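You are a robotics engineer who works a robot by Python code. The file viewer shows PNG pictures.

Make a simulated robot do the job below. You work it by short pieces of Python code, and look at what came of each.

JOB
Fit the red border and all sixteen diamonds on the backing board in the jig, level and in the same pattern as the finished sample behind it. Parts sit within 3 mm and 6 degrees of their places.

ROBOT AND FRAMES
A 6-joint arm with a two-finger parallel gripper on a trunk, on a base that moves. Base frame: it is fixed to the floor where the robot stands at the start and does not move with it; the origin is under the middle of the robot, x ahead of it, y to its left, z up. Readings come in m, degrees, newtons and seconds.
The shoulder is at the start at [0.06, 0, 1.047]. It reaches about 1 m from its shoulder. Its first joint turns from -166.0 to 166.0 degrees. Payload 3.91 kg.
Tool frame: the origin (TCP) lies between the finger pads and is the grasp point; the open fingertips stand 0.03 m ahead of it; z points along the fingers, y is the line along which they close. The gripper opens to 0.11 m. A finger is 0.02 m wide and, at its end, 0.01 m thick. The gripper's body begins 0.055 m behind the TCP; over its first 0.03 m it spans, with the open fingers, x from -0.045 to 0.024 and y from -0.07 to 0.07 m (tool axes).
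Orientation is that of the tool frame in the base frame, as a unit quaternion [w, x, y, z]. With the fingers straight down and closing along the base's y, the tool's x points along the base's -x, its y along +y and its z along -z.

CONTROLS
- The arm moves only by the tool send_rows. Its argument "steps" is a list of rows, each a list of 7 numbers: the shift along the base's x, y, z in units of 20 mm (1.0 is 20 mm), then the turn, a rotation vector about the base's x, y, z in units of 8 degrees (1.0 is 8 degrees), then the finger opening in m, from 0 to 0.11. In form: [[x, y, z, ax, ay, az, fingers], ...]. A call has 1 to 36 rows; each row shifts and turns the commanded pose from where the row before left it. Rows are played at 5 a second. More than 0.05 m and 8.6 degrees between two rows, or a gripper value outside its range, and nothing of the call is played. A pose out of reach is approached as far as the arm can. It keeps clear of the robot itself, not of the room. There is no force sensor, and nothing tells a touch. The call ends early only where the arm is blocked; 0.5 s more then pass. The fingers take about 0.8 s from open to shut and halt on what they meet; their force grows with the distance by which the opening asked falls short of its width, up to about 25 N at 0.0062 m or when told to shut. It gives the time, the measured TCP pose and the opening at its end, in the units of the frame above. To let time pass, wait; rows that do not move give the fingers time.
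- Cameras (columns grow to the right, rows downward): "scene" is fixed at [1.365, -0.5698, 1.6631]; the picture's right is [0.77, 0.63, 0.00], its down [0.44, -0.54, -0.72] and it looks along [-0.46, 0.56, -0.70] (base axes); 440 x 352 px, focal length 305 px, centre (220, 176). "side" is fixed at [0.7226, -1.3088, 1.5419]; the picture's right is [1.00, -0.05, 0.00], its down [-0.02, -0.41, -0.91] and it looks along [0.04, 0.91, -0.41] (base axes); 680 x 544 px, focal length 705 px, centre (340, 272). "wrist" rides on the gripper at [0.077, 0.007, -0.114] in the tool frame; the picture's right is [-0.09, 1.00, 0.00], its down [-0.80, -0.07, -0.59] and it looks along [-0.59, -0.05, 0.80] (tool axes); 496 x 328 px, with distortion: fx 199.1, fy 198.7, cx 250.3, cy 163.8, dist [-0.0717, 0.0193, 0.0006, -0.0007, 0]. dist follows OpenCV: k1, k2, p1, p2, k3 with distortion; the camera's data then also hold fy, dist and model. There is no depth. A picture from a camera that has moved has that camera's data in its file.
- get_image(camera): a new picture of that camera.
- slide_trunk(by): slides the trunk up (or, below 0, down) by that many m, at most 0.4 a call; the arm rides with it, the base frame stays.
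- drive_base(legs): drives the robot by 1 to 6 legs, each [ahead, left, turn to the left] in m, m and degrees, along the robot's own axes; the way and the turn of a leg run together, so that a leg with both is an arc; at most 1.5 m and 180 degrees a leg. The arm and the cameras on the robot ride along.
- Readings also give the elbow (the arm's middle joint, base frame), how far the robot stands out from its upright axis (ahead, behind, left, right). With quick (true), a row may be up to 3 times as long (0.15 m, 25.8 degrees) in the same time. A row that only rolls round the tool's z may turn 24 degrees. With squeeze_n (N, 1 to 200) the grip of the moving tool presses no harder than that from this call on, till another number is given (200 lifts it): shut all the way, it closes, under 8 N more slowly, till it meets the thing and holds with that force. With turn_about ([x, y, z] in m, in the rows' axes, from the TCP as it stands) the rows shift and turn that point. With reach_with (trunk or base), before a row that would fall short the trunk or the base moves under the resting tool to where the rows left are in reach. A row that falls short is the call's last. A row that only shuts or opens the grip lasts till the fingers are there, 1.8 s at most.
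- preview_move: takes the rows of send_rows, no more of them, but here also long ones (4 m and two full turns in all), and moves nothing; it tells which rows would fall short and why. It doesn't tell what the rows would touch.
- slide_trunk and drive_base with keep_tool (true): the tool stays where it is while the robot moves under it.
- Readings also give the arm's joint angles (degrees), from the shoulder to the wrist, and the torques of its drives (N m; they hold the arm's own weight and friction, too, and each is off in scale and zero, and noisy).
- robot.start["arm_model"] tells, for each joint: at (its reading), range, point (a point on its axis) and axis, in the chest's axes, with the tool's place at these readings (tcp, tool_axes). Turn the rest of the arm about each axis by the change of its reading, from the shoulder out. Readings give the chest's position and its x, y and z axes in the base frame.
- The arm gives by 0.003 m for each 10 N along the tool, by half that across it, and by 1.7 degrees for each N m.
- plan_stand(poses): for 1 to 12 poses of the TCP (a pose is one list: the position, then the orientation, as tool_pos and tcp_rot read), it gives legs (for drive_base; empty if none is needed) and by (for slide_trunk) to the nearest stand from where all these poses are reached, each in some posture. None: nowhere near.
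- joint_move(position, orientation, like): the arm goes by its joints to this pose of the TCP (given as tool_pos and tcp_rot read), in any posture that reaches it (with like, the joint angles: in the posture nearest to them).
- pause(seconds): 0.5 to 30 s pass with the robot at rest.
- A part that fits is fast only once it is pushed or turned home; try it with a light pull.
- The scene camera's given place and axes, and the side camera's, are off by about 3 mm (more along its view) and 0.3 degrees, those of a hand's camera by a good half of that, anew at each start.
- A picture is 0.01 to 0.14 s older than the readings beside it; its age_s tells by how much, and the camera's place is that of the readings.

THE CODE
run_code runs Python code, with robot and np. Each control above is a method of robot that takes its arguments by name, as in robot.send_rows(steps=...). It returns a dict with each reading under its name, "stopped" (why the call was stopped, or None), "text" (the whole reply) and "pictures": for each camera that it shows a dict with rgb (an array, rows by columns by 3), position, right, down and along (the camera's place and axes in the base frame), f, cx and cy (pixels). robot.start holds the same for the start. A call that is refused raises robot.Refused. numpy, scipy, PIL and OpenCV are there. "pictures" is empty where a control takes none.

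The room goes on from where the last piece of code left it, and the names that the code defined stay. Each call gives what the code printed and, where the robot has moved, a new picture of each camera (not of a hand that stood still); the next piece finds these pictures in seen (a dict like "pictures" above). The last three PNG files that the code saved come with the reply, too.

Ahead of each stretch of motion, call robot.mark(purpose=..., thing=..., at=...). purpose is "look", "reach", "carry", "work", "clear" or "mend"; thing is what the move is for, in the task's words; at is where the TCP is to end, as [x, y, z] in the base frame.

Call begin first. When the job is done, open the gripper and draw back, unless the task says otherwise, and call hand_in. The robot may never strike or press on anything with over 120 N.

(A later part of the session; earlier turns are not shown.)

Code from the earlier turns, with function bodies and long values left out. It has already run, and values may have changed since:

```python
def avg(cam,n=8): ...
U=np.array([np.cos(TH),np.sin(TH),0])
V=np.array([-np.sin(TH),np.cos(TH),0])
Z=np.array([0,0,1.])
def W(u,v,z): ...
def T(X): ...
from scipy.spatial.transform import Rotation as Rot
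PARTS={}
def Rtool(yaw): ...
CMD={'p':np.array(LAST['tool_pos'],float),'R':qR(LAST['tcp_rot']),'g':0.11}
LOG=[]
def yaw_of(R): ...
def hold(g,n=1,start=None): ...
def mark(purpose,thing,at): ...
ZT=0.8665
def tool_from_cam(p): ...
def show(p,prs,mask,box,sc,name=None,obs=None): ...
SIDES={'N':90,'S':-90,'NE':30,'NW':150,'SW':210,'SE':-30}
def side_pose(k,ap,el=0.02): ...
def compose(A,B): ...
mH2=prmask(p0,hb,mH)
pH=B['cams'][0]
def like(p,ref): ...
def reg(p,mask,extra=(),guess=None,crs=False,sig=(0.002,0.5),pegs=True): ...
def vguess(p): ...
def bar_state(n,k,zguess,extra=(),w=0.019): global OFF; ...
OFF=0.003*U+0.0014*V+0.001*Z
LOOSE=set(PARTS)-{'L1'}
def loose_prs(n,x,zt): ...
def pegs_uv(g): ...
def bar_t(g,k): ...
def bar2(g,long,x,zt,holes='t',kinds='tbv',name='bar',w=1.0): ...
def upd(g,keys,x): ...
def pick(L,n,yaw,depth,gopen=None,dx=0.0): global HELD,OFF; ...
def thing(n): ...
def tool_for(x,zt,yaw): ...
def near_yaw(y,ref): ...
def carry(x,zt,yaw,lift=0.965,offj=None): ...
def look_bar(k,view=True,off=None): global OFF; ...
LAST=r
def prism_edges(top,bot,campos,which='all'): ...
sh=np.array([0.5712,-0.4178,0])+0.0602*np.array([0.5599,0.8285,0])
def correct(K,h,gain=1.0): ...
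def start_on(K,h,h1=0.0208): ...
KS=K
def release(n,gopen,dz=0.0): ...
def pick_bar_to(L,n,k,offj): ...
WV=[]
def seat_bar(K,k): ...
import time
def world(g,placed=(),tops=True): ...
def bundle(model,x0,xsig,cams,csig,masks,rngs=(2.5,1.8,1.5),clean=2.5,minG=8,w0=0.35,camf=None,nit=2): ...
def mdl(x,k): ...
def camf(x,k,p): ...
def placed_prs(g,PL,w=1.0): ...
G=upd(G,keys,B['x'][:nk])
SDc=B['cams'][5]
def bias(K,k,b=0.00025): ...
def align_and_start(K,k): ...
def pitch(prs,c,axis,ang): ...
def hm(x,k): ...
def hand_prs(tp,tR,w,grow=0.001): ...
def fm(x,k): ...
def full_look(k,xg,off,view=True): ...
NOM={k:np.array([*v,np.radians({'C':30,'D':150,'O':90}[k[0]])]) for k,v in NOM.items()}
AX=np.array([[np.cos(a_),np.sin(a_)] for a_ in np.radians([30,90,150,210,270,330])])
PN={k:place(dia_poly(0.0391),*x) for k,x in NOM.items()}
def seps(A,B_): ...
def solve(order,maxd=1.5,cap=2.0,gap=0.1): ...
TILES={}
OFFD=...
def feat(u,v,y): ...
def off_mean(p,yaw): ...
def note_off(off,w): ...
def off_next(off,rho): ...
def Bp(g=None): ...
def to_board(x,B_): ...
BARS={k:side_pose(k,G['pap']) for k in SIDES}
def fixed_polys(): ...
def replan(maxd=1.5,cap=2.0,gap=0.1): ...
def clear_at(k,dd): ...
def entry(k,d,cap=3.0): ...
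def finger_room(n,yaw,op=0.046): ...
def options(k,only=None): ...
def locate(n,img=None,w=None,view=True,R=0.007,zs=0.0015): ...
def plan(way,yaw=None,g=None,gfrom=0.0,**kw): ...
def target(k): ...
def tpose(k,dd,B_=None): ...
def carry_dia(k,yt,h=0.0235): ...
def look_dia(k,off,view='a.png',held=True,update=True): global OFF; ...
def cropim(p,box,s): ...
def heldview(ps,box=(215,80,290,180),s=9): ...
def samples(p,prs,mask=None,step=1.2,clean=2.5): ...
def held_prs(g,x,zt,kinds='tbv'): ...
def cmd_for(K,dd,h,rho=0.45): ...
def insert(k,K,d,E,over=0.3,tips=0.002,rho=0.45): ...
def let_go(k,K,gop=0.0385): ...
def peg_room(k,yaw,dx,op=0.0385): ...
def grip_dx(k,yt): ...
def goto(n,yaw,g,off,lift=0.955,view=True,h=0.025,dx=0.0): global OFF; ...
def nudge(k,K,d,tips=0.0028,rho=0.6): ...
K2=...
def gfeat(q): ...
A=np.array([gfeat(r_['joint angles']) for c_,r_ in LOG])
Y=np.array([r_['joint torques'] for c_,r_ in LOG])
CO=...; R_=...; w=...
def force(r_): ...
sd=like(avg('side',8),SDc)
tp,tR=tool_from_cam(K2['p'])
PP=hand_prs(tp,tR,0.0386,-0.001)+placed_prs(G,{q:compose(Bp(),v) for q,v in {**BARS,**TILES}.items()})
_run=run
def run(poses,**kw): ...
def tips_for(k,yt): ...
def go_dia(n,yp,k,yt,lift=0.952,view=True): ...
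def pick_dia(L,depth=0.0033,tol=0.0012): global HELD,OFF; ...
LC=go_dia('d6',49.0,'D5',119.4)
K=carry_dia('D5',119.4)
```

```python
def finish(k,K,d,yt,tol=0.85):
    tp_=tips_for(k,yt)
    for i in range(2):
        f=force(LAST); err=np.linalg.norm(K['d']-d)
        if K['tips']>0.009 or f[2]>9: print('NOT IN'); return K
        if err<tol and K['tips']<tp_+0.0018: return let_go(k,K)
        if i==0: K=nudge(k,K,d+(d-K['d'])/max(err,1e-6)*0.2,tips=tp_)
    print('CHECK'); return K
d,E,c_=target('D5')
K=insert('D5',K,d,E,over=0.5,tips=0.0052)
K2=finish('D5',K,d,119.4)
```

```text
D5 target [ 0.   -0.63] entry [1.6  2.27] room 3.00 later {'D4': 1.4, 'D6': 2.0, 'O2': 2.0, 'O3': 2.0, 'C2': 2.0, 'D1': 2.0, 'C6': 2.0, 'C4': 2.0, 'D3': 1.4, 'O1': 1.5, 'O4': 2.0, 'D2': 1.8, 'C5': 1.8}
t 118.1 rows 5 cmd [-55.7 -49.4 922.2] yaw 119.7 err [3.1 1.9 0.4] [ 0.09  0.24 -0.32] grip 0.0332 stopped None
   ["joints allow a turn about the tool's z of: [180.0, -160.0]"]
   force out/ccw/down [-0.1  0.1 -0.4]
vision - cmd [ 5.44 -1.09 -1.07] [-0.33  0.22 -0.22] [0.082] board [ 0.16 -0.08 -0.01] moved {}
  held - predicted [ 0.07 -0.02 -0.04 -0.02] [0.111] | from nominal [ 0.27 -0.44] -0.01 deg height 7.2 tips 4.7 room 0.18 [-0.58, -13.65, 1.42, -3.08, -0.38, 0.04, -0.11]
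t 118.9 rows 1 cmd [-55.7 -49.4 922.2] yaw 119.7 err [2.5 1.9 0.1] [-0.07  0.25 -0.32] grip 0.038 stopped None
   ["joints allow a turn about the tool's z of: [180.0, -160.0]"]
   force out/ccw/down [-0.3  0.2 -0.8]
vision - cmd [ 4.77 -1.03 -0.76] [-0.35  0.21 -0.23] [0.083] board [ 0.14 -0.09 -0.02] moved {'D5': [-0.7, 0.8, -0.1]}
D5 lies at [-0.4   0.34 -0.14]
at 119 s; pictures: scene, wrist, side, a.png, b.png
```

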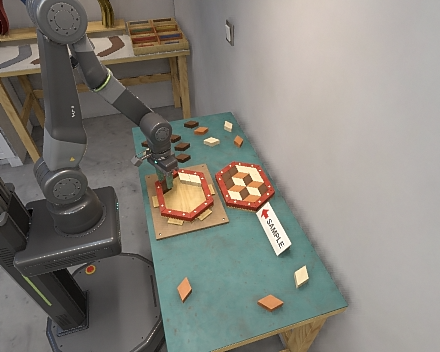

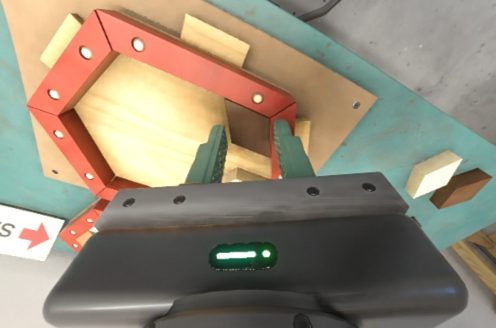

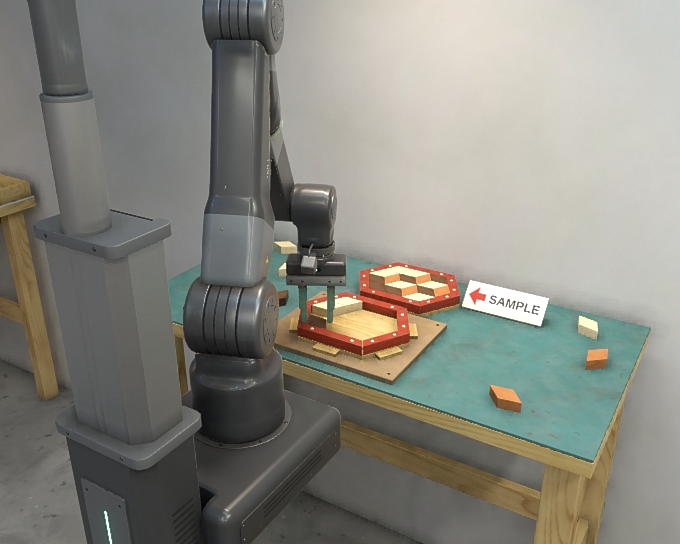

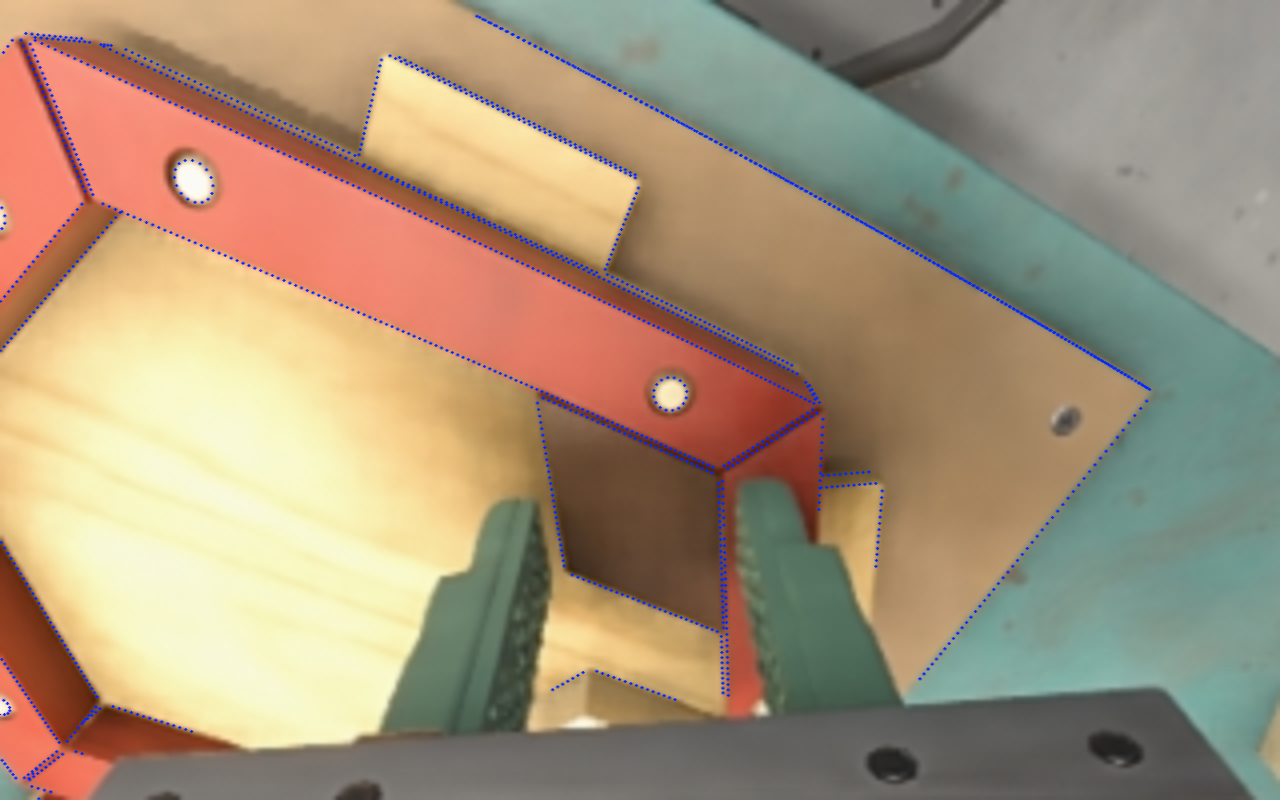

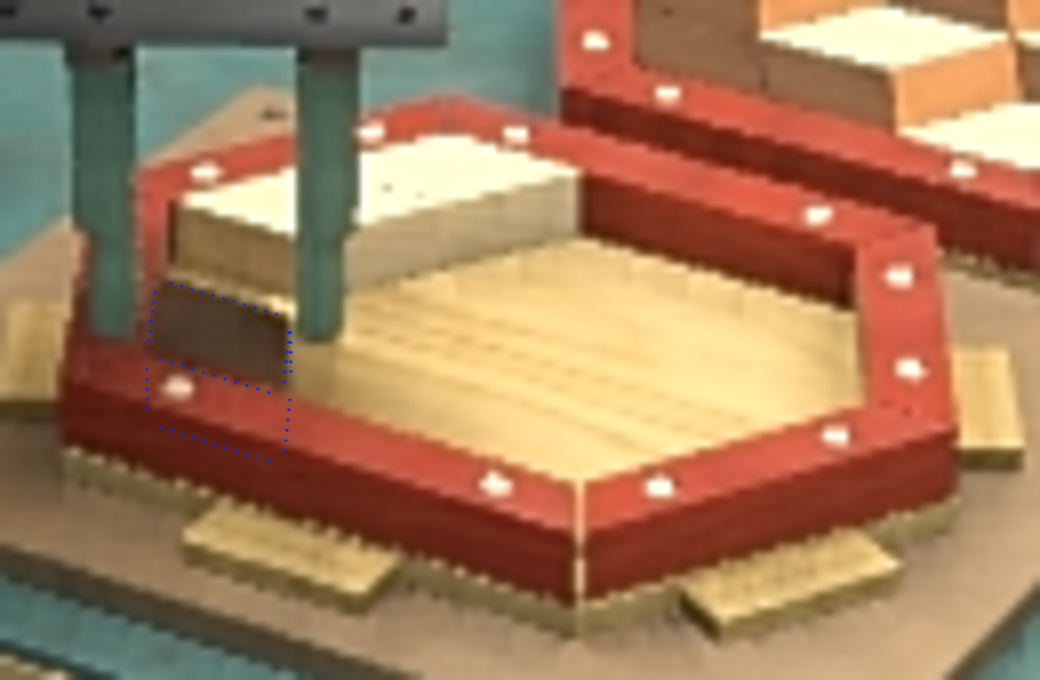

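```python
sd=like(avg('side',8),SDc); sc=avg('scene',8); tp,tR=tool_from_cam(K2['p']); hp=hand_prs(tp,tR,0.038)
views=[(pH,mH2,[],[]),(KS['p'],KS['m'],['N'],[]),(WV[0]['p'],WV[0]['m'],['N','S'],[]),(WV[1]['p'],WV[1]['m'],['N','S','NE'],[]),(WV[2]['p'],WV[2]['m'],['N','S','NE','SW'],[]),(WV[3]['p'],WV[3]['m'],['N','S','NE','SW','NW'],[]),(K2['p'],K2['m0'],list(SIDES),list(TILES))]
keys=['apb','pap','pr','ph','ptr','zjo','jx','jy','ju','jv','ja','su','sv','sa','zs','sap','ch','cap','cw','cl','HT','LL','LS','bw','side']
sg=[.0005,.0005,.0005,.001,.0005,.001,.001,.001,.001,.001,.005,.001,.001,.005,.001,.001,.001,.001,.001,.001,.001,.0005,.0005,.0003,.0002]; nk=len(keys); nv=len(views); ALL={**BARS,**TILES}; ks=list(ALL)
def mdl(x,k):
    g=upd(G,keys,x[:nk]); kk=min(k,nv-1); B_=x[nk+3*kk:nk+3*kk+3]; g=upd(g,['bu','bv','ba'],B_); o=nk+3*nv
    return world(g,views[kk][2],tops=k<nv)+placed_prs(g,{q:compose(B_,x[o+3*i:o+3*i+3]) for i,q in enumerate(ks) if q in views[kk][2]+views[kk][3]})+(hp if k>=nv else [])
x0=np.r_[[G[k] for k in keys],np.tile(Bp(),nv),np.concatenate([ALL[q] for q in ks])]; t0=time.time()
B=bundle(mdl,x0,sg+[.0005,.0005,.005]*nv+[.0005,.0005,.008]*len(ks),[v[0] for v in views]+[sd,sc],[(0.002,0.5)]*nv+[(0.0005,0.03),None],[v[1] for v in views]+[None,None],clean=2.2,rngs=(1.8,1.3))
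print(time.time()-t0,{k:round(float(v)*1000,2) for k,v in zip(keys,B['x'])},B['rms'],B['sd'][20]*1000); o=nk+3*nv
print((B['x'][nk:o].reshape(-1,3)*[1000,1000,57.3]).round(2))
for i,q in enumerate(ks): print(q,((B['x'][o+3*i:o+3*i+3]-(NOM[q] if q in NOM else side_pose(q,G['pap'])))*[1000,1000,57.3]).round(2))
tp2,_=tool_from_cam(B['cams'][nv-1]); print((tp2-tp)*1000)
```

```text
5.103664398193359 {'apb': 89.21, 'pap': 79.62, 'pr': 3.91, 'ph': 19.62, 'ptr': 3.12, 'zjo': 857.84, 'jx': 149.89, 'jy': 119.7, 'ju': -0.1, 'jv': 0.46, 'ja': -3.43, 'su': 12.1, 'sv': 222.86, 'sa': -4.5, 'zs': 875.15, 'sap': 89.78, 'ch': 6.48, 'cap': 98.79, 'cw': 9.29, 'cl': 24.79, 'HT': 19.53, 'LL': 130.91, 'LS': 91.15, 'bw': 19.78, 'side': 39.11} [0.074, 0.109, 0.109, 0.105, 0.105, 0.092, 0.089, 0.13, 0.12] 0.1466975971652617
[[ 0.18  0.65 -0.29]
 [-0.13  0.7  -0.39]
 [ 0.43  0.52 -0.59]
 [-0.02  0.5  -0.67]
 [-0.19  0.44 -0.61]
 [-0.04  1.05 -0.54]
 [ 0.49  0.42 -0.46]]
N [ 0.07  0.03 -0.11]
S [ 0.11  0.12 -0.04]
NE [0.16 0.09 0.23]
NW [ 0.03 -0.01  0.14]
SW [ 0.01  0.01 -0.39]
SE [ 0.11 -0.07  0.19]
C1 [ 0.21 -0.37  0.11]
C3 [ 0.11  0.57 -0.32]
D5 [-0.42  0.36 -0.11]
[ 0.32386902 -0.01977266  0.2352783 ]
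at 119 s; pictures: none, as the robot has not moved
```

```python
G=upd(G,keys,B['x'][:nk]); G['side']=0.0391; HT=G['HT']; ZT=0.8672; SDc=B['cams'][nv]; G.update(zip(['bu','bv','ba'],B['x'][o-3:o]))
for i,q in enumerate(ks): (BARS if q in SIDES else TILES)[q]=B['x'][o+3*i:o+3*i+3].copy()
OFFD[:]=[(a0,a1,a2,a3+0.2,a4,a5+0.25,a6) for a0,a1,a2,a3,a4,a5,a6 in OFFD]
def tips_for(k,yt): return 0.0047 if peg_room(k,np.radians(yt),0)<0.001 else 0.0042
def posed(K,dd,h,wv=None,th=0.0,rho=0.45):
    yaw=CMD['yaw']-K['a']; p=cmd_for(K,dd,h,rho); R0=Rtool(yaw); R=R0
    if th:
        w3=wv[0]*U+wv[1]*V; R=Rot.from_rotvec(np.cross(Z,w3)*np.radians(th))*R0; cb=HELD['c']+[0,0,HT]; p=p+R0.apply(cb)-R.apply(cb)
    return dict(p=p,R=R,yaw=yaw,g=CMD['g'])
def tilt_in(k,K,E,D1,D2,wdeg,th=8.0,hmid=0.0193,tips=0.0042):
    """E: entry (leading side clear), D1: pushed home, D2: final; offsets in mm"""
    wv=np.array([np.cos(np.radians(wdeg)),np.sin(np.radians(wdeg))]); hf=K['h']-K['tips']+tips; E,D1,D2=map(np.array,(E,D1,D2)); h0=max(K['h'],0.0225)
    P=[posed(K,(E+K['d'])/2,h0,wv,th*0.4),posed(K,E,(h0+hmid)/2+0.0008,wv,th*0.9),posed(K,E,hmid,wv,th),posed(K,(E+2*D1)/3,hmid,wv,th),posed(K,D1,hmid,wv,th),posed(K,D1,hmid-0.002,wv,th*0.55),posed(K,D1,0.0135,wv,th*0.1),posed(K,(D1+D2)/2,(0.0135+hf)/2),posed(K,D2,hf)]
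    mark('carry',thing(HELD['n']),P[-1]['p']); run(P); return look_dia(k,off_next(K['off'],0.3))
print(options('D4')[:12])
LC=go_dia('d4',116.1,'D4',179.4)
```

```text
[(146, 'd1', np.float64(51.8), np.float64(119.5), np.float64(34.1)), (146, 'd2', np.float64(56.8), np.float64(119.5), np.float64(30.8)), (146, 'd3', np.float64(62.7), np.float64(119.5), np.float64(19.6)), (146, 'd4', np.float64(56.1), np.float64(119.5), np.float64(19.7)), (146, 'd5', np.float64(54.4), np.float64(119.5), np.float64(10.2)), (158, 'd1', np.float64(111.8), np.float64(179.5), np.float64(18.8)), (158, 'd2', np.float64(116.8), np.float64(179.5), np.float64(20.8)), (158, 'd3', np.float64(122.7), np.float64(179.5), np.float64(20.8)), (158, 'd4', np.float64(116.1), np.float64(179.5), np.float64(25.7)), (158, 'd5', np.float64(114.4), np.float64(179.5), np.float64(6.1)), (200, 'd1', np.float64(111.8), np.float64(-0.5), np.float64(18.8)), (203, 'd5', np.float64(114.4), np.float64(-0.5), np.float64(6.1))]
t 121.4 rows 7 cmd [-213.2   39.6  918.2] yaw 116.1 err [ 4.1 -1.4  2.3] [ 0.08 -0.09  0.17] grip 0.0461 stopped None
   ["joints allow a turn about the tool's z of: [160.0, -180.0]"]
   force out/ccw/down [ 0.1 -0.8 -0.3]
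d4 vision - cmd [ 6.44 -3.69  1.45] [-0.16  0.09  0.25] [0.093] part moved [-0.26 -0.19  0.08] n 1115 sdz 0.23
at 121 s; pictures: scene, wrist, side, a.png
```

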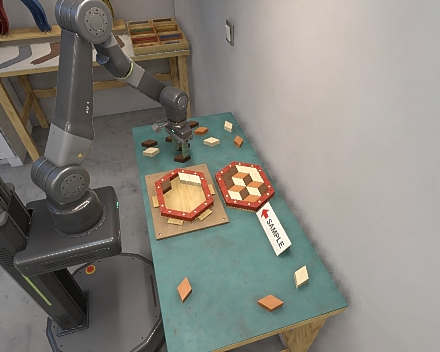

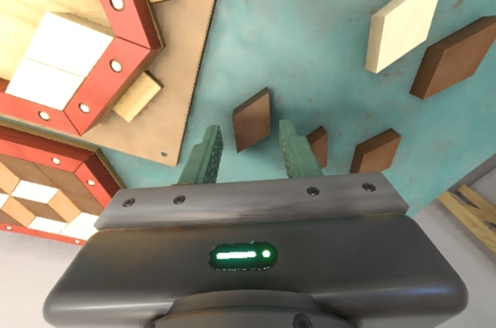

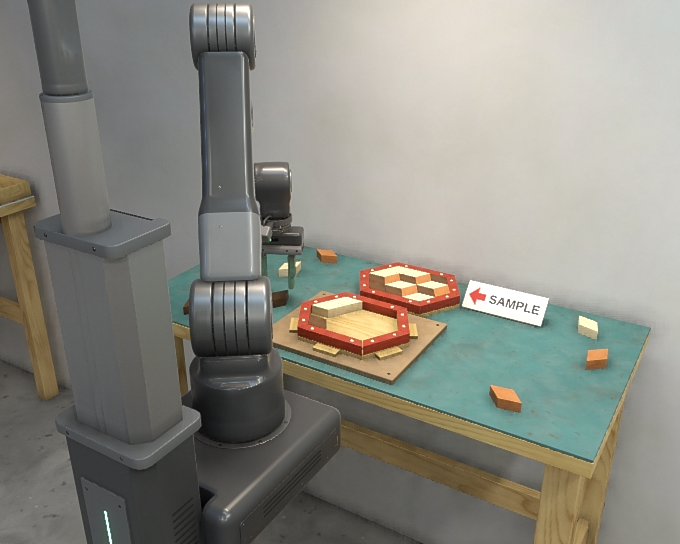

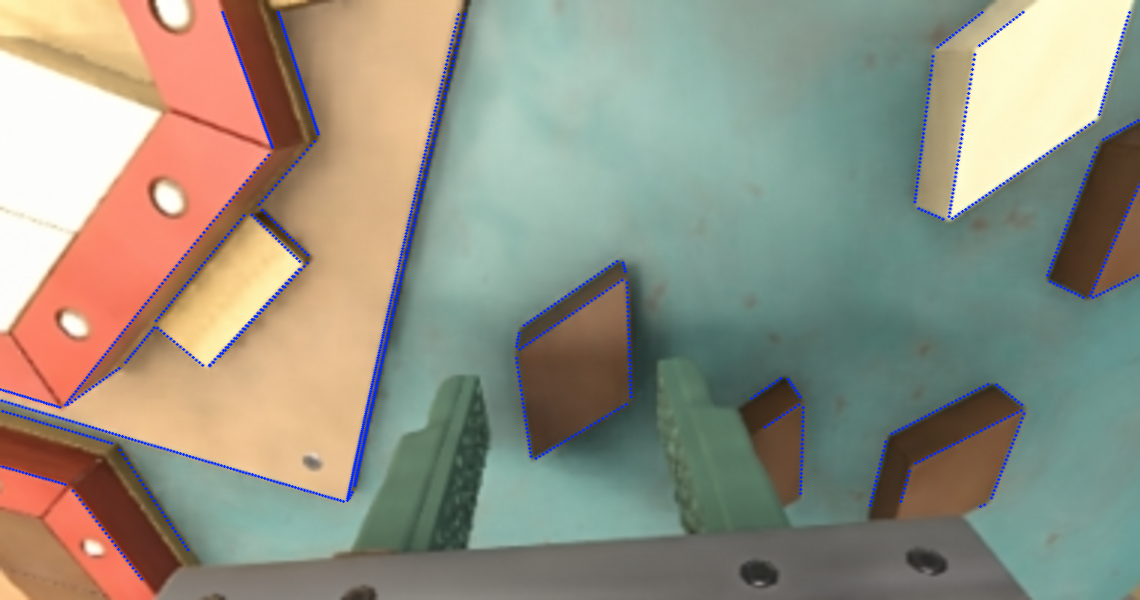

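```python
def carry_dia(k,yt,h=0.0245,E=None):
    d,E0,c_=target(k); t=tpose(k,E0 if E is None else E); yt=np.radians(yt); yaw=yt+(t[2]-HELD['ang']-yt+np.pi/2)%np.pi-np.pi/2
    carry(t,G['zb']+h+HT,yaw,lift=0.958,offj=off_mean(W(t[0],t[1],0.9),yaw))
    K=look_dia(k,off_mean(CMD['p'],yaw)); note_off(K['off'],0.6); return K
pick_dia(LC,depth=0.0034)
K=carry_dia('D4',179.4,E=np.array([3.5,2.3]))
def gaps(k,dd=(0,0)):
    out={}
    for q,Pq in fixed_polys().items():
        s=seps(PN[k],Pq)*1000-AX@np.array(dd); m=np.argmax(s)
        if s[m]<7: out[q]=(30+60*int(m),round(float(s[m]),2))
    return out
print(gaps('D4'))
```

```text
t 122.5 rows 4 cmd [-214.4   40.5  892.6] yaw 116.0 err [2.1 0.2 1.7] [ 0.    0.   -0.17] grip 0.0461 stopped None
   ["joints allow a turn about the tool's z of: [160.0, -180.0]"]
   force out/ccw/down [ 0.1  0.2 -0.8]
d4 vision - cmd [ 5.27 -2.18  0.24] [-0.23  0.05 -0.06] [0.11] part moved [-0.04 -0.16  0.06] n 1012 sdz 0.19
t 123.5 rows 1 cmd [-214.4   40.5  892.6] yaw 116.0 err [ 2.  -0.1  1.8] [-0.41 -0.05 -0.17] grip 0.0332 stopped None
   ["joints allow a turn about the tool's z of: [160.0, -180.0]"]
   force out/ccw/down [-0.1  0.1  0. ]
d4 vision - cmd [ 5.39 -2.43  0.29] [-0.28 -0.   -0.02] [0.115] part moved [ 0.07 -0.35  0.06] n 965 sdz 0.19
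held top centre in tool [ 0.26  0.07 25.69] angle -29.67 depth 4.3
D4 target [-0. -0.] entry [0.1 0.5] room 0.80 later {'D6': 2.0, 'O2': 2.0, 'O3': 2.0, 'C2': 2.0, 'D1': 1.7, 'C6': 1.9, 'C4': 2.0, 'D3': 1.2, 'O1': 1.3, 'O4': 1.8, 'D2': 1.7, 'C5': 1.7}
t 126.2 rows 11 cmd [-70.6 -13.  936.7] yaw 179.3 err [2.2 0.9 2. ] [-0.25 -0.04 -0.16] grip 0.0332 stopped None
   ["joints allow a turn about the tool's z of: [240.0, -100.0]"]
   force out/ccw/down [-0.4  0.9 -0.7]
vision - cmd [ 5.6  -1.39  1.05] [-0.33 -0.24 -0.02] [0.075] board [-0.02  0.01 -0.05] moved {}
  held - predicted [-0.01 -0.01 -0.   -0.03] [0.105] | from nominal [5.02 1.64] 0.03 deg height 24.9 tips 20.6 room -0.42 [-0.88, -14.85, 1.32, -3.81, -0.56, 0.09, -0.03]
{'NW': (150, 1.09), 'SW': (210, 0.59), 'C3': (90, 1.22), 'D5': (270, 0.43)}
at 126 s; pictures: scene, wrist, side, b.png, a.png
```

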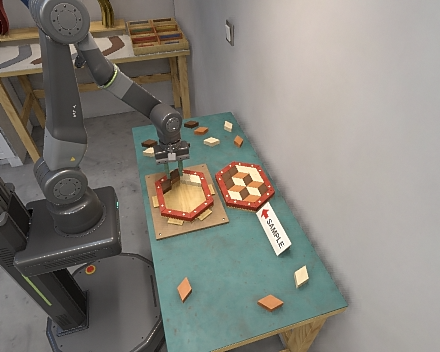

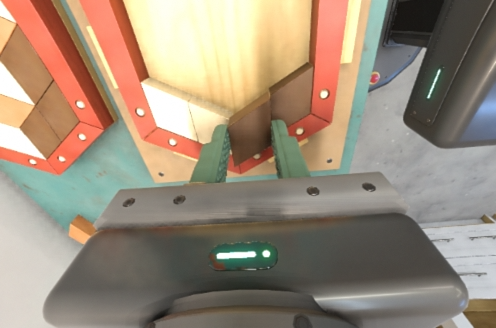

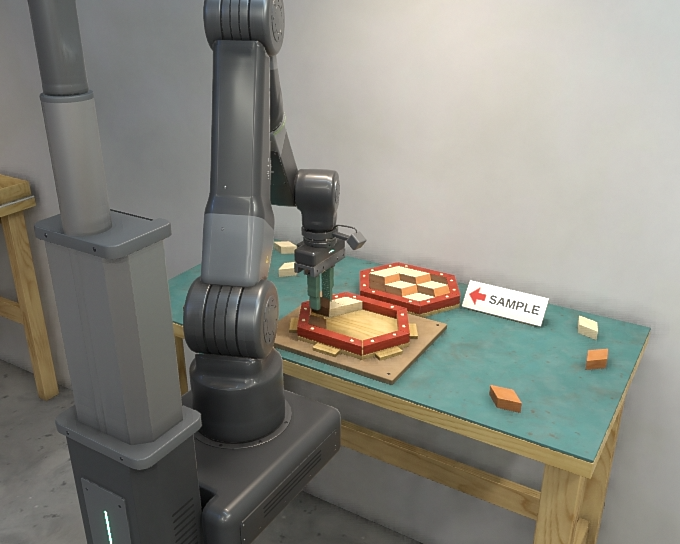

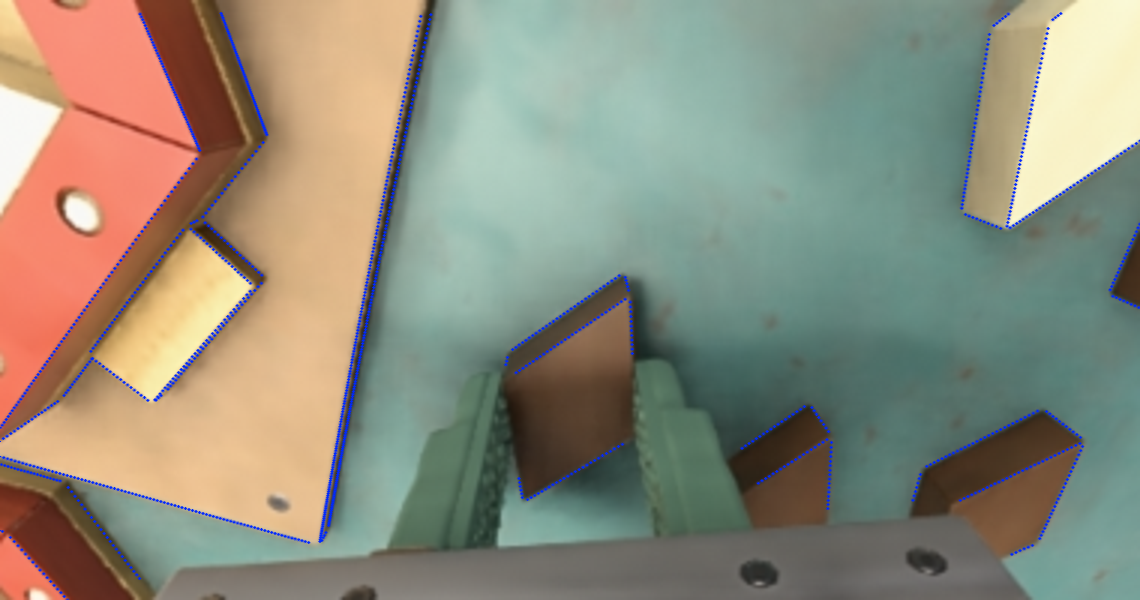

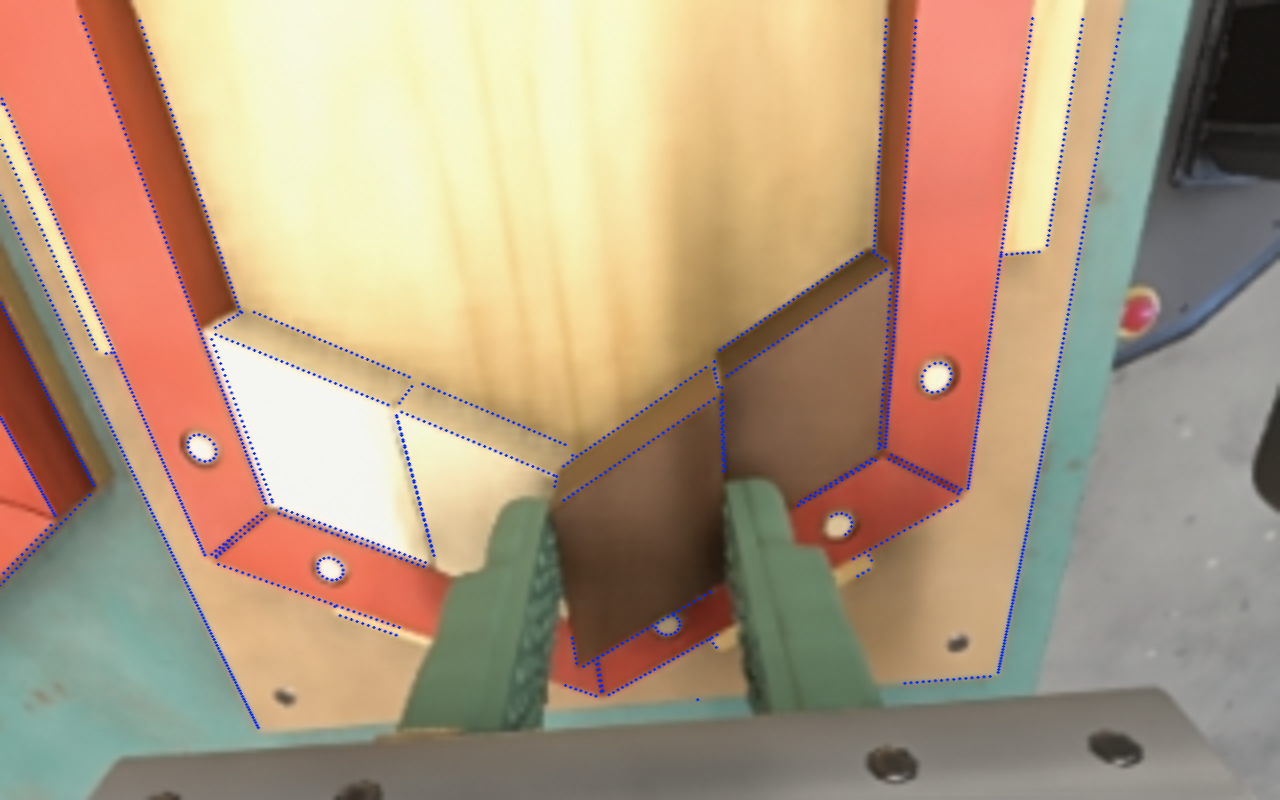

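```python
K=tilt_in('D4',K,(3.4,2.2),(3.0,-1.1),(-1.0,-0.2),-90)
```

```text
t 128.2 rows 9 cmd [-75.9 -15.  920.5] yaw 179.2 err [2.5 2.9 1.5] [-0.08  0.14 -0.02] grip 0.0332 stopped None
   ["joints allow a turn about the tool's z of: [240.0, -100.0]"]
   force out/ccw/down [ 0.1  0.2 -0.9]
vision - cmd [ 6.59 -0.77  0.08] [-0.35  0.06  0.01] [0.082] board [-0.09 -0.44  0.13] moved {}
  held - predicted [-0.16  0.03  0.1   0.01] [0.095] | from nominal [0.45 0.87] -0.02 deg height 7.8 tips 3.4 room 0.28 [-0.61, -15.53, 1.35, -3.6, -0.55, -0.01, -0.08]
at 128 s; pictures: scene, wrist, side, a.png
```

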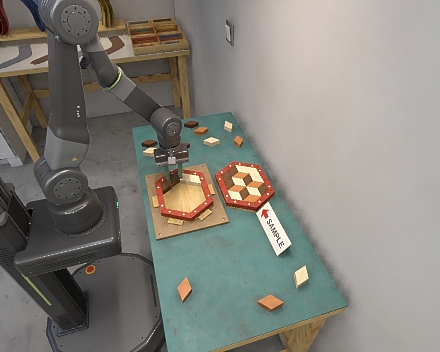

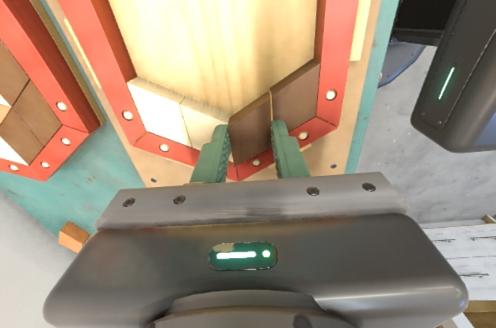

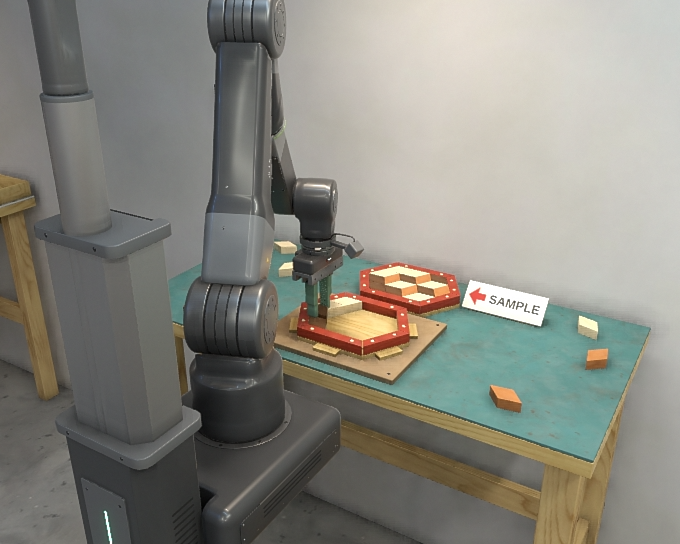

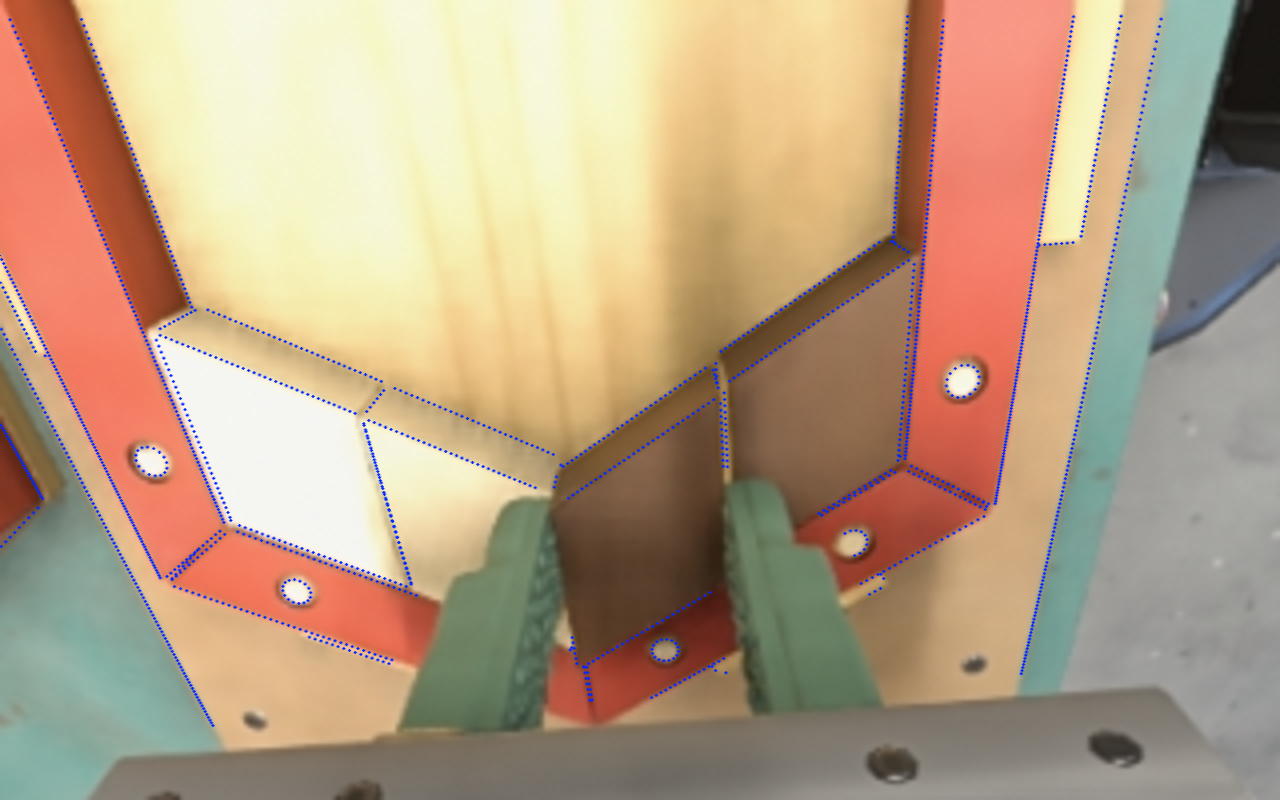

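```python
K=nudge('D4',K,np.array([-1.0,-0.1]),tips=0.004)
if np.linalg.norm(K['d']-[-0.7,0])<1.0 and force(LAST)[2]<6:
    K2=let_go('D4',K)
    LC=go_dia('d3',62.7,'D6',119.4,view='c.png')
```

```text
t 128.9 rows 1 cmd [-76.5 -15.9 920.9] yaw 179.2 err [ 2.9  1.8 -0.1] [-0.08  0.14 -0.02] grip 0.0332 stopped None
   ["joints allow a turn about the tool's z of: [240.0, -100.0]"]
   force out/ccw/down [-0.7 -0.4 -1.9]
vision - cmd [ 6.55 -0.45 -0.45] [-0.29  0.08  0.01] [0.08] board [-0.08 -0.2   0.05] moved {}
  held - predicted [-0.07 -0.08 -0.    0.03] [0.124] | from nominal [-0.03  0.21] -0.11 deg height 7.6 tips 3.2 room 0.72 [-0.41, -15.78, 1.48, -3.25, -0.42, 0.18, -0.12]
t 129.6 rows 1 cmd [-76.5 -15.9 920.9] yaw 179.2 err [2.8 1.8 0.1] [-0.08  0.14 -0.02] grip 0.0383 stopped None
   ["joints allow a turn about the tool's z of: [240.0, -100.0]"]
   force out/ccw/down [-0.1 -0.2 -0.4]
vision - cmd [ 6.5  -0.62 -0.28] [-0.29  0.05 -0.02] [0.084] board [-0.03 -0.16  0.04] moved {'D4': [-0.5, 0.2, 0.0]}
D4 lies at [-0.53  0.43 -0.1 ]
t 133.5 rows 17 cmd [-286.2   55.3  918.4] yaw 62.7 err [4.  1.3 0.7] [-0.03  0.11 -0.34] grip 0.0465 stopped None
   ["joints allow a turn about the tool's z of: [100.0, -240.0]"]
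   force out/ccw/down [-0.1 -0.   0.2]
d3 vision - cmd [ 8.26 -1.6   0.44] [-0.03  0.23 -0.2 ] [0.107] part moved [-0.41  0.37  0.56] n 814 sdz 0.27
at 133 s; pictures: scene, wrist, side, a.png, b.png, c.png
```

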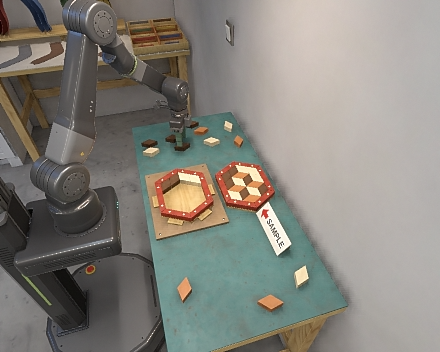

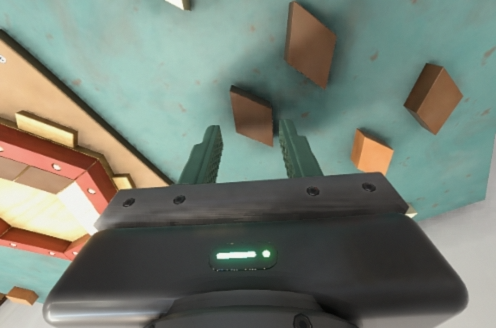

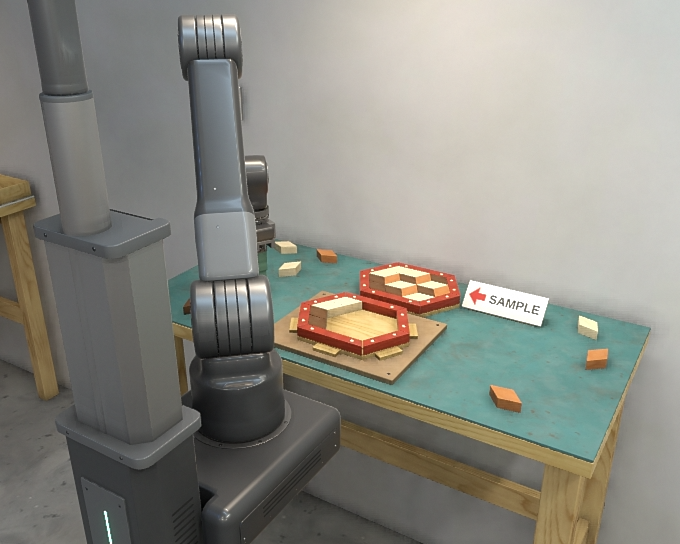

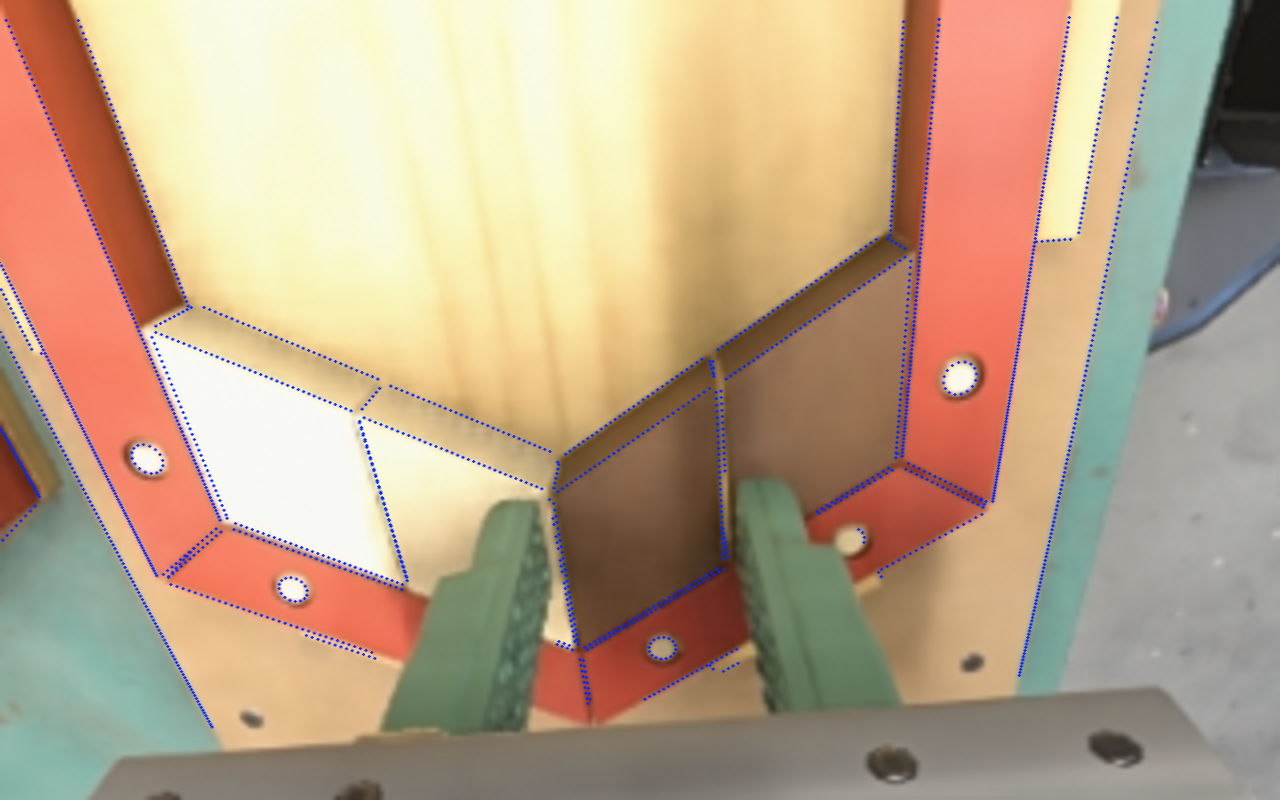

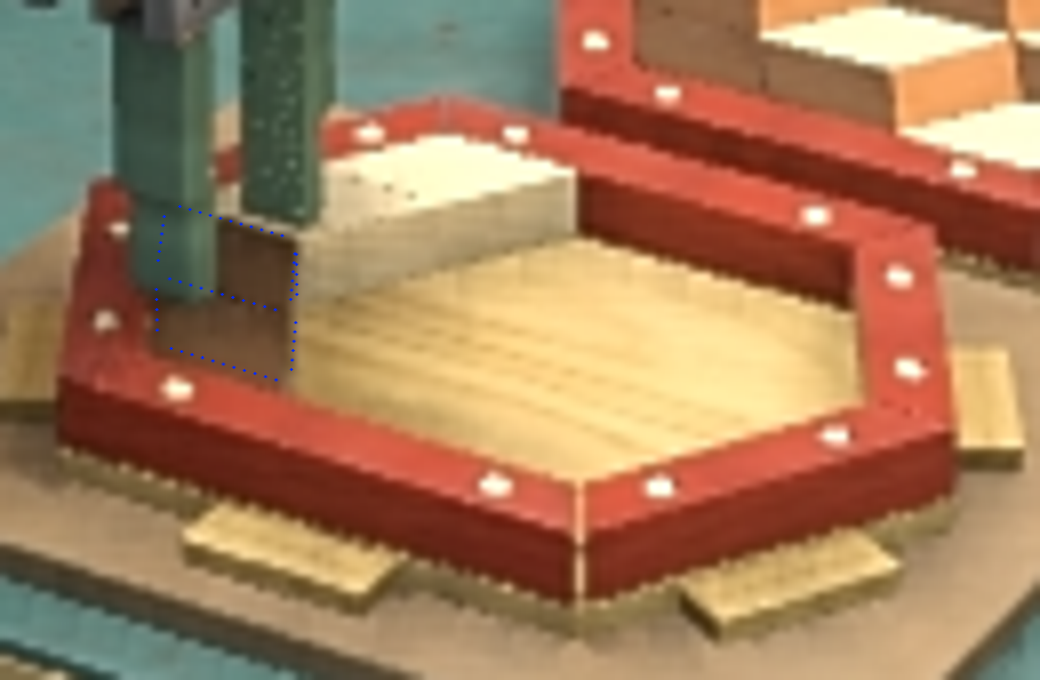

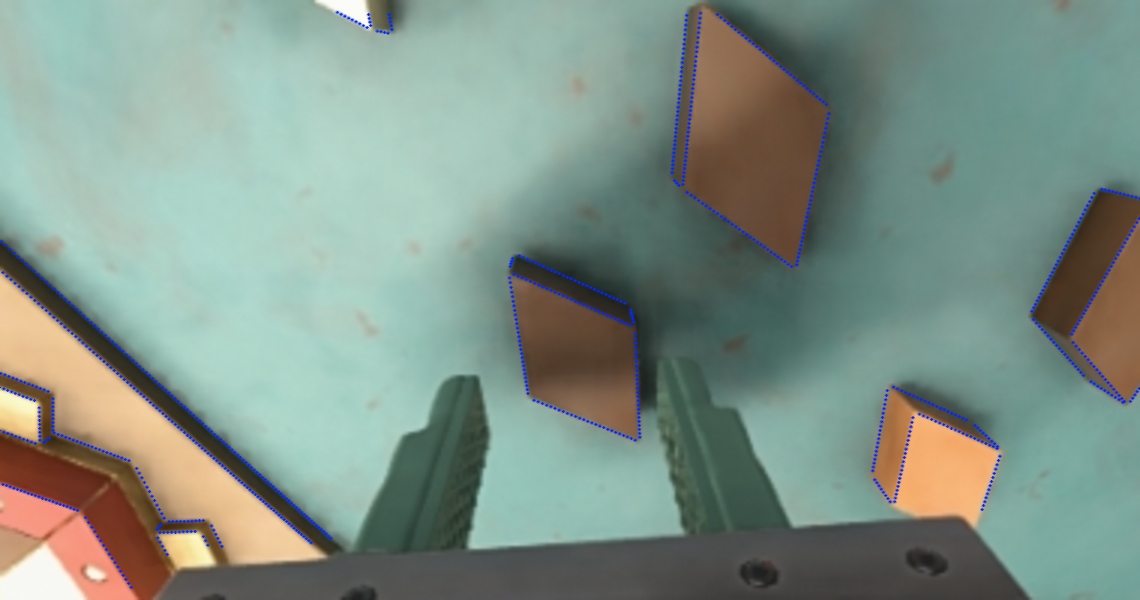

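```python
import inspect
pick_dia(LC,depth=0.003); K=carry_dia('D6',119.4); d,E,c_=target('D6'); print(gaps('D6',d))
```

```text
t 134.6 rows 4 cmd [-288.1   55.4  893.5] yaw 63.5 err [1.7 2.1 1.2] [-0.09  0.33 -0.04] grip 0.0465 stopped None
   ["joints allow a turn about the tool's z of: [100.0, -240.0]"]
   force out/ccw/down [ 0.1 -0.7 -0.8]
d3 vision - cmd [4.82 0.41 0.36] [-0.02  0.05 -0.03] [0.122] part moved [-1.13  1.44 -0.06] n 725 sdz 0.29
t 135.7 rows 1 cmd [-288.1   55.4  893.5] yaw 63.5 err [3.2 0.4 1.7] [ 0.08  0.14 -0.04] grip 0.0332 stopped None
   ["joints allow a turn about the tool's z of: [100.0, -240.0]"]
   force out/ccw/down [-0.4 -0.5 -1.1]
d3 vision - cmd [ 5.94 -2.06  0.51] [ 0.02  0.27 -0.06] [0.106] part moved [-0.47  0.03  0.14] n 749 sdz 0.24
held top centre in tool [-0.39 -0.23 26.85] angle 30.0 depth 3.1
D6 target [-0.57 -1.04] entry [1.23 1.86] room 3.00 later {'O2': 1.4, 'O3': 2.0, 'C2': 2.0, 'D1': 1.4, 'C6': 2.0, 'C4': 2.0, 'D3': 1.3, 'O1': 1.3, 'O4': 2.0, 'D2': 1.5, 'C5': 1.7}
t 139.0 rows 11 cmd [-13.2 -48.9 938. ] yaw 119.5 err [2.8 2.4 2.2] [-0.24  0.09  0.01] grip 0.0332 stopped None
   ["joints allow a turn about the tool's z of: [190.0, -150.0]"]
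   force out/ccw/down [-0.5 -0.4 -0.7]
vision - cmd [ 7.74 -0.91  1.46] [-0.26  0.13  0.09] [0.087] board [0.   0.02 0.09] moved {}
  held - predicted [ 0.16  0.07 -0.03  0.04] [0.069] | from nominal [4.27 2.32] -0.04 deg height 25.4 tips 22.2 room 3.37 [-0.48, -12.54, 1.4, -4.04, -0.44, 0.15, -0.1]
D6 target [-0.62 -0.95] entry [1.18 1.95] room 3.00 later {'O2': 1.4, 'O3': 2.0, 'C2': 2.0, 'D1': 1.4, 'C6': 2.0, 'C4': 2.0, 'D3': 1.2, 'O1': 1.2, 'O4': 2.0, 'D2': 1.5, 'C5': 1.7}
{'S': (270, 0.1), 'D5': (210, 0.1), 'D4': (150, 2.17)}
at 139 s; pictures: scene, wrist, side, b.png, a.png
```

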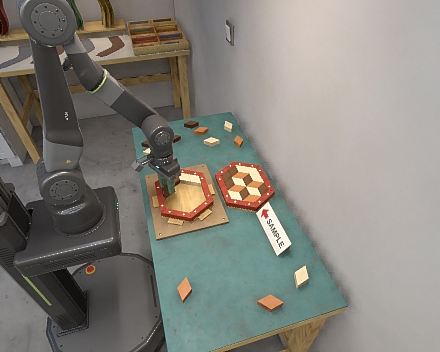

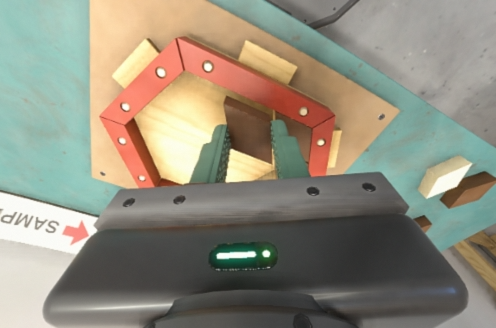

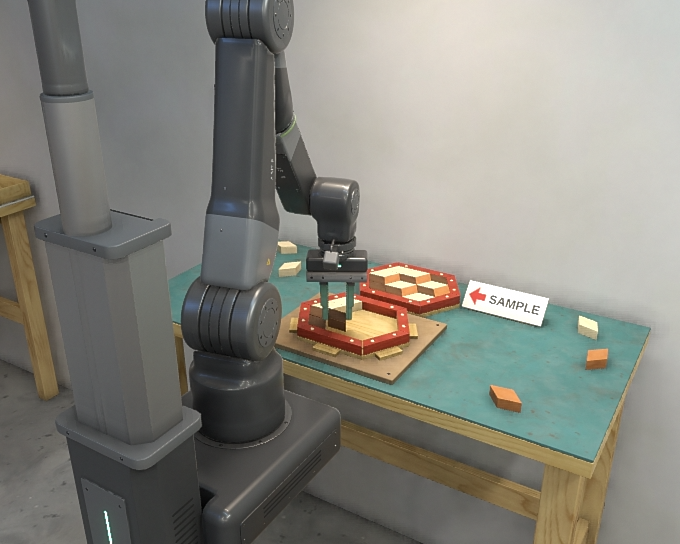

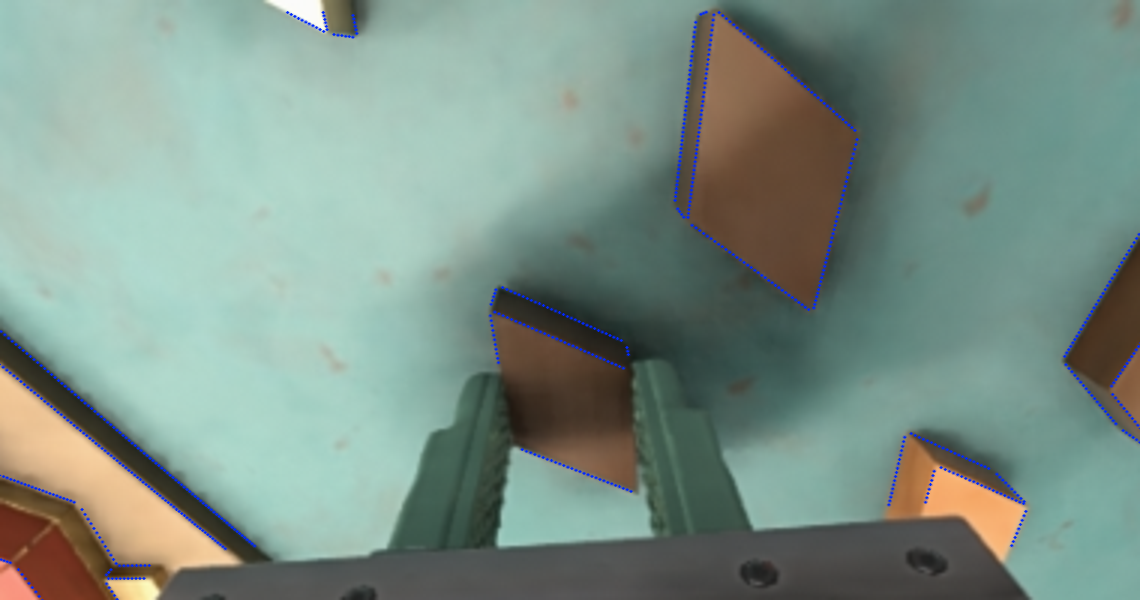

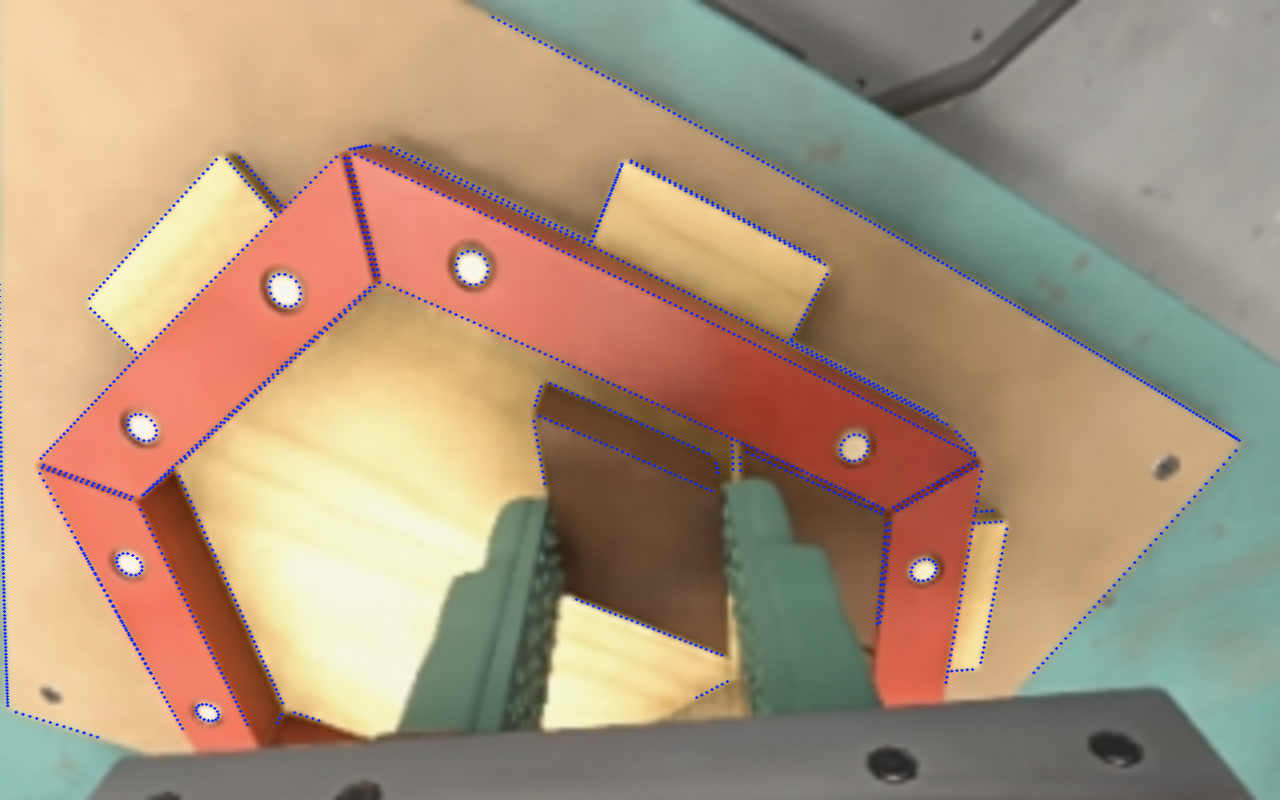

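```python
K=insert('D6',K,d,E,over=0.5,tips=tips_for('D6',119.4)); K2=finish('D6',K,d,119.4)
```

```text
t 141.0 rows 5 cmd [-16.8 -52.3 920.4] yaw 119.5 err [2.3 2.4 1.2] [-0.16  0.01 -0.19] grip 0.0332 stopped None
   ["joints allow a turn about the tool's z of: [190.0, -150.0]"]
   force out/ccw/down [-1.1  2.9 -0.9]
vision - cmd [ 6.3  -0.46  0.3 ] [-0.22  0.05 -0.02] [0.072] board [-0.07 -0.03  0.04] moved {}
  held - predicted [ 0.19  0.09 -0.03  0.04] [0.102] | from nominal [-0.58 -0.57] -0.10 deg height 6.7 tips 3.5 room 0.32 [-1.38, -13.42, 1.26, -2.52, -0.35, 0.27, -0.1]
t 141.8 rows 1 cmd [-16.8 -52.3 920.4] yaw 119.5 err [2.7 2.  1.1] [-0.25 -0.07 -0.19] grip 0.0383 stopped None
   ["joints allow a turn about the tool's z of: [190.0, -150.0]"]
   force out/ccw/down [-0.4 -1.   0.6]
vision - cmd [ 5.69 -1.05  0.09] [-0.26 -0.01 -0.02] [0.075] board [-0.04 -0.06  0.01] moved {'D6': [0.5, 0.5, 0.0]}
D6 lies at [-0.13 -0.06 -0.06]
at 142 s; pictures: scene, wrist, side, a.png, b.png
```

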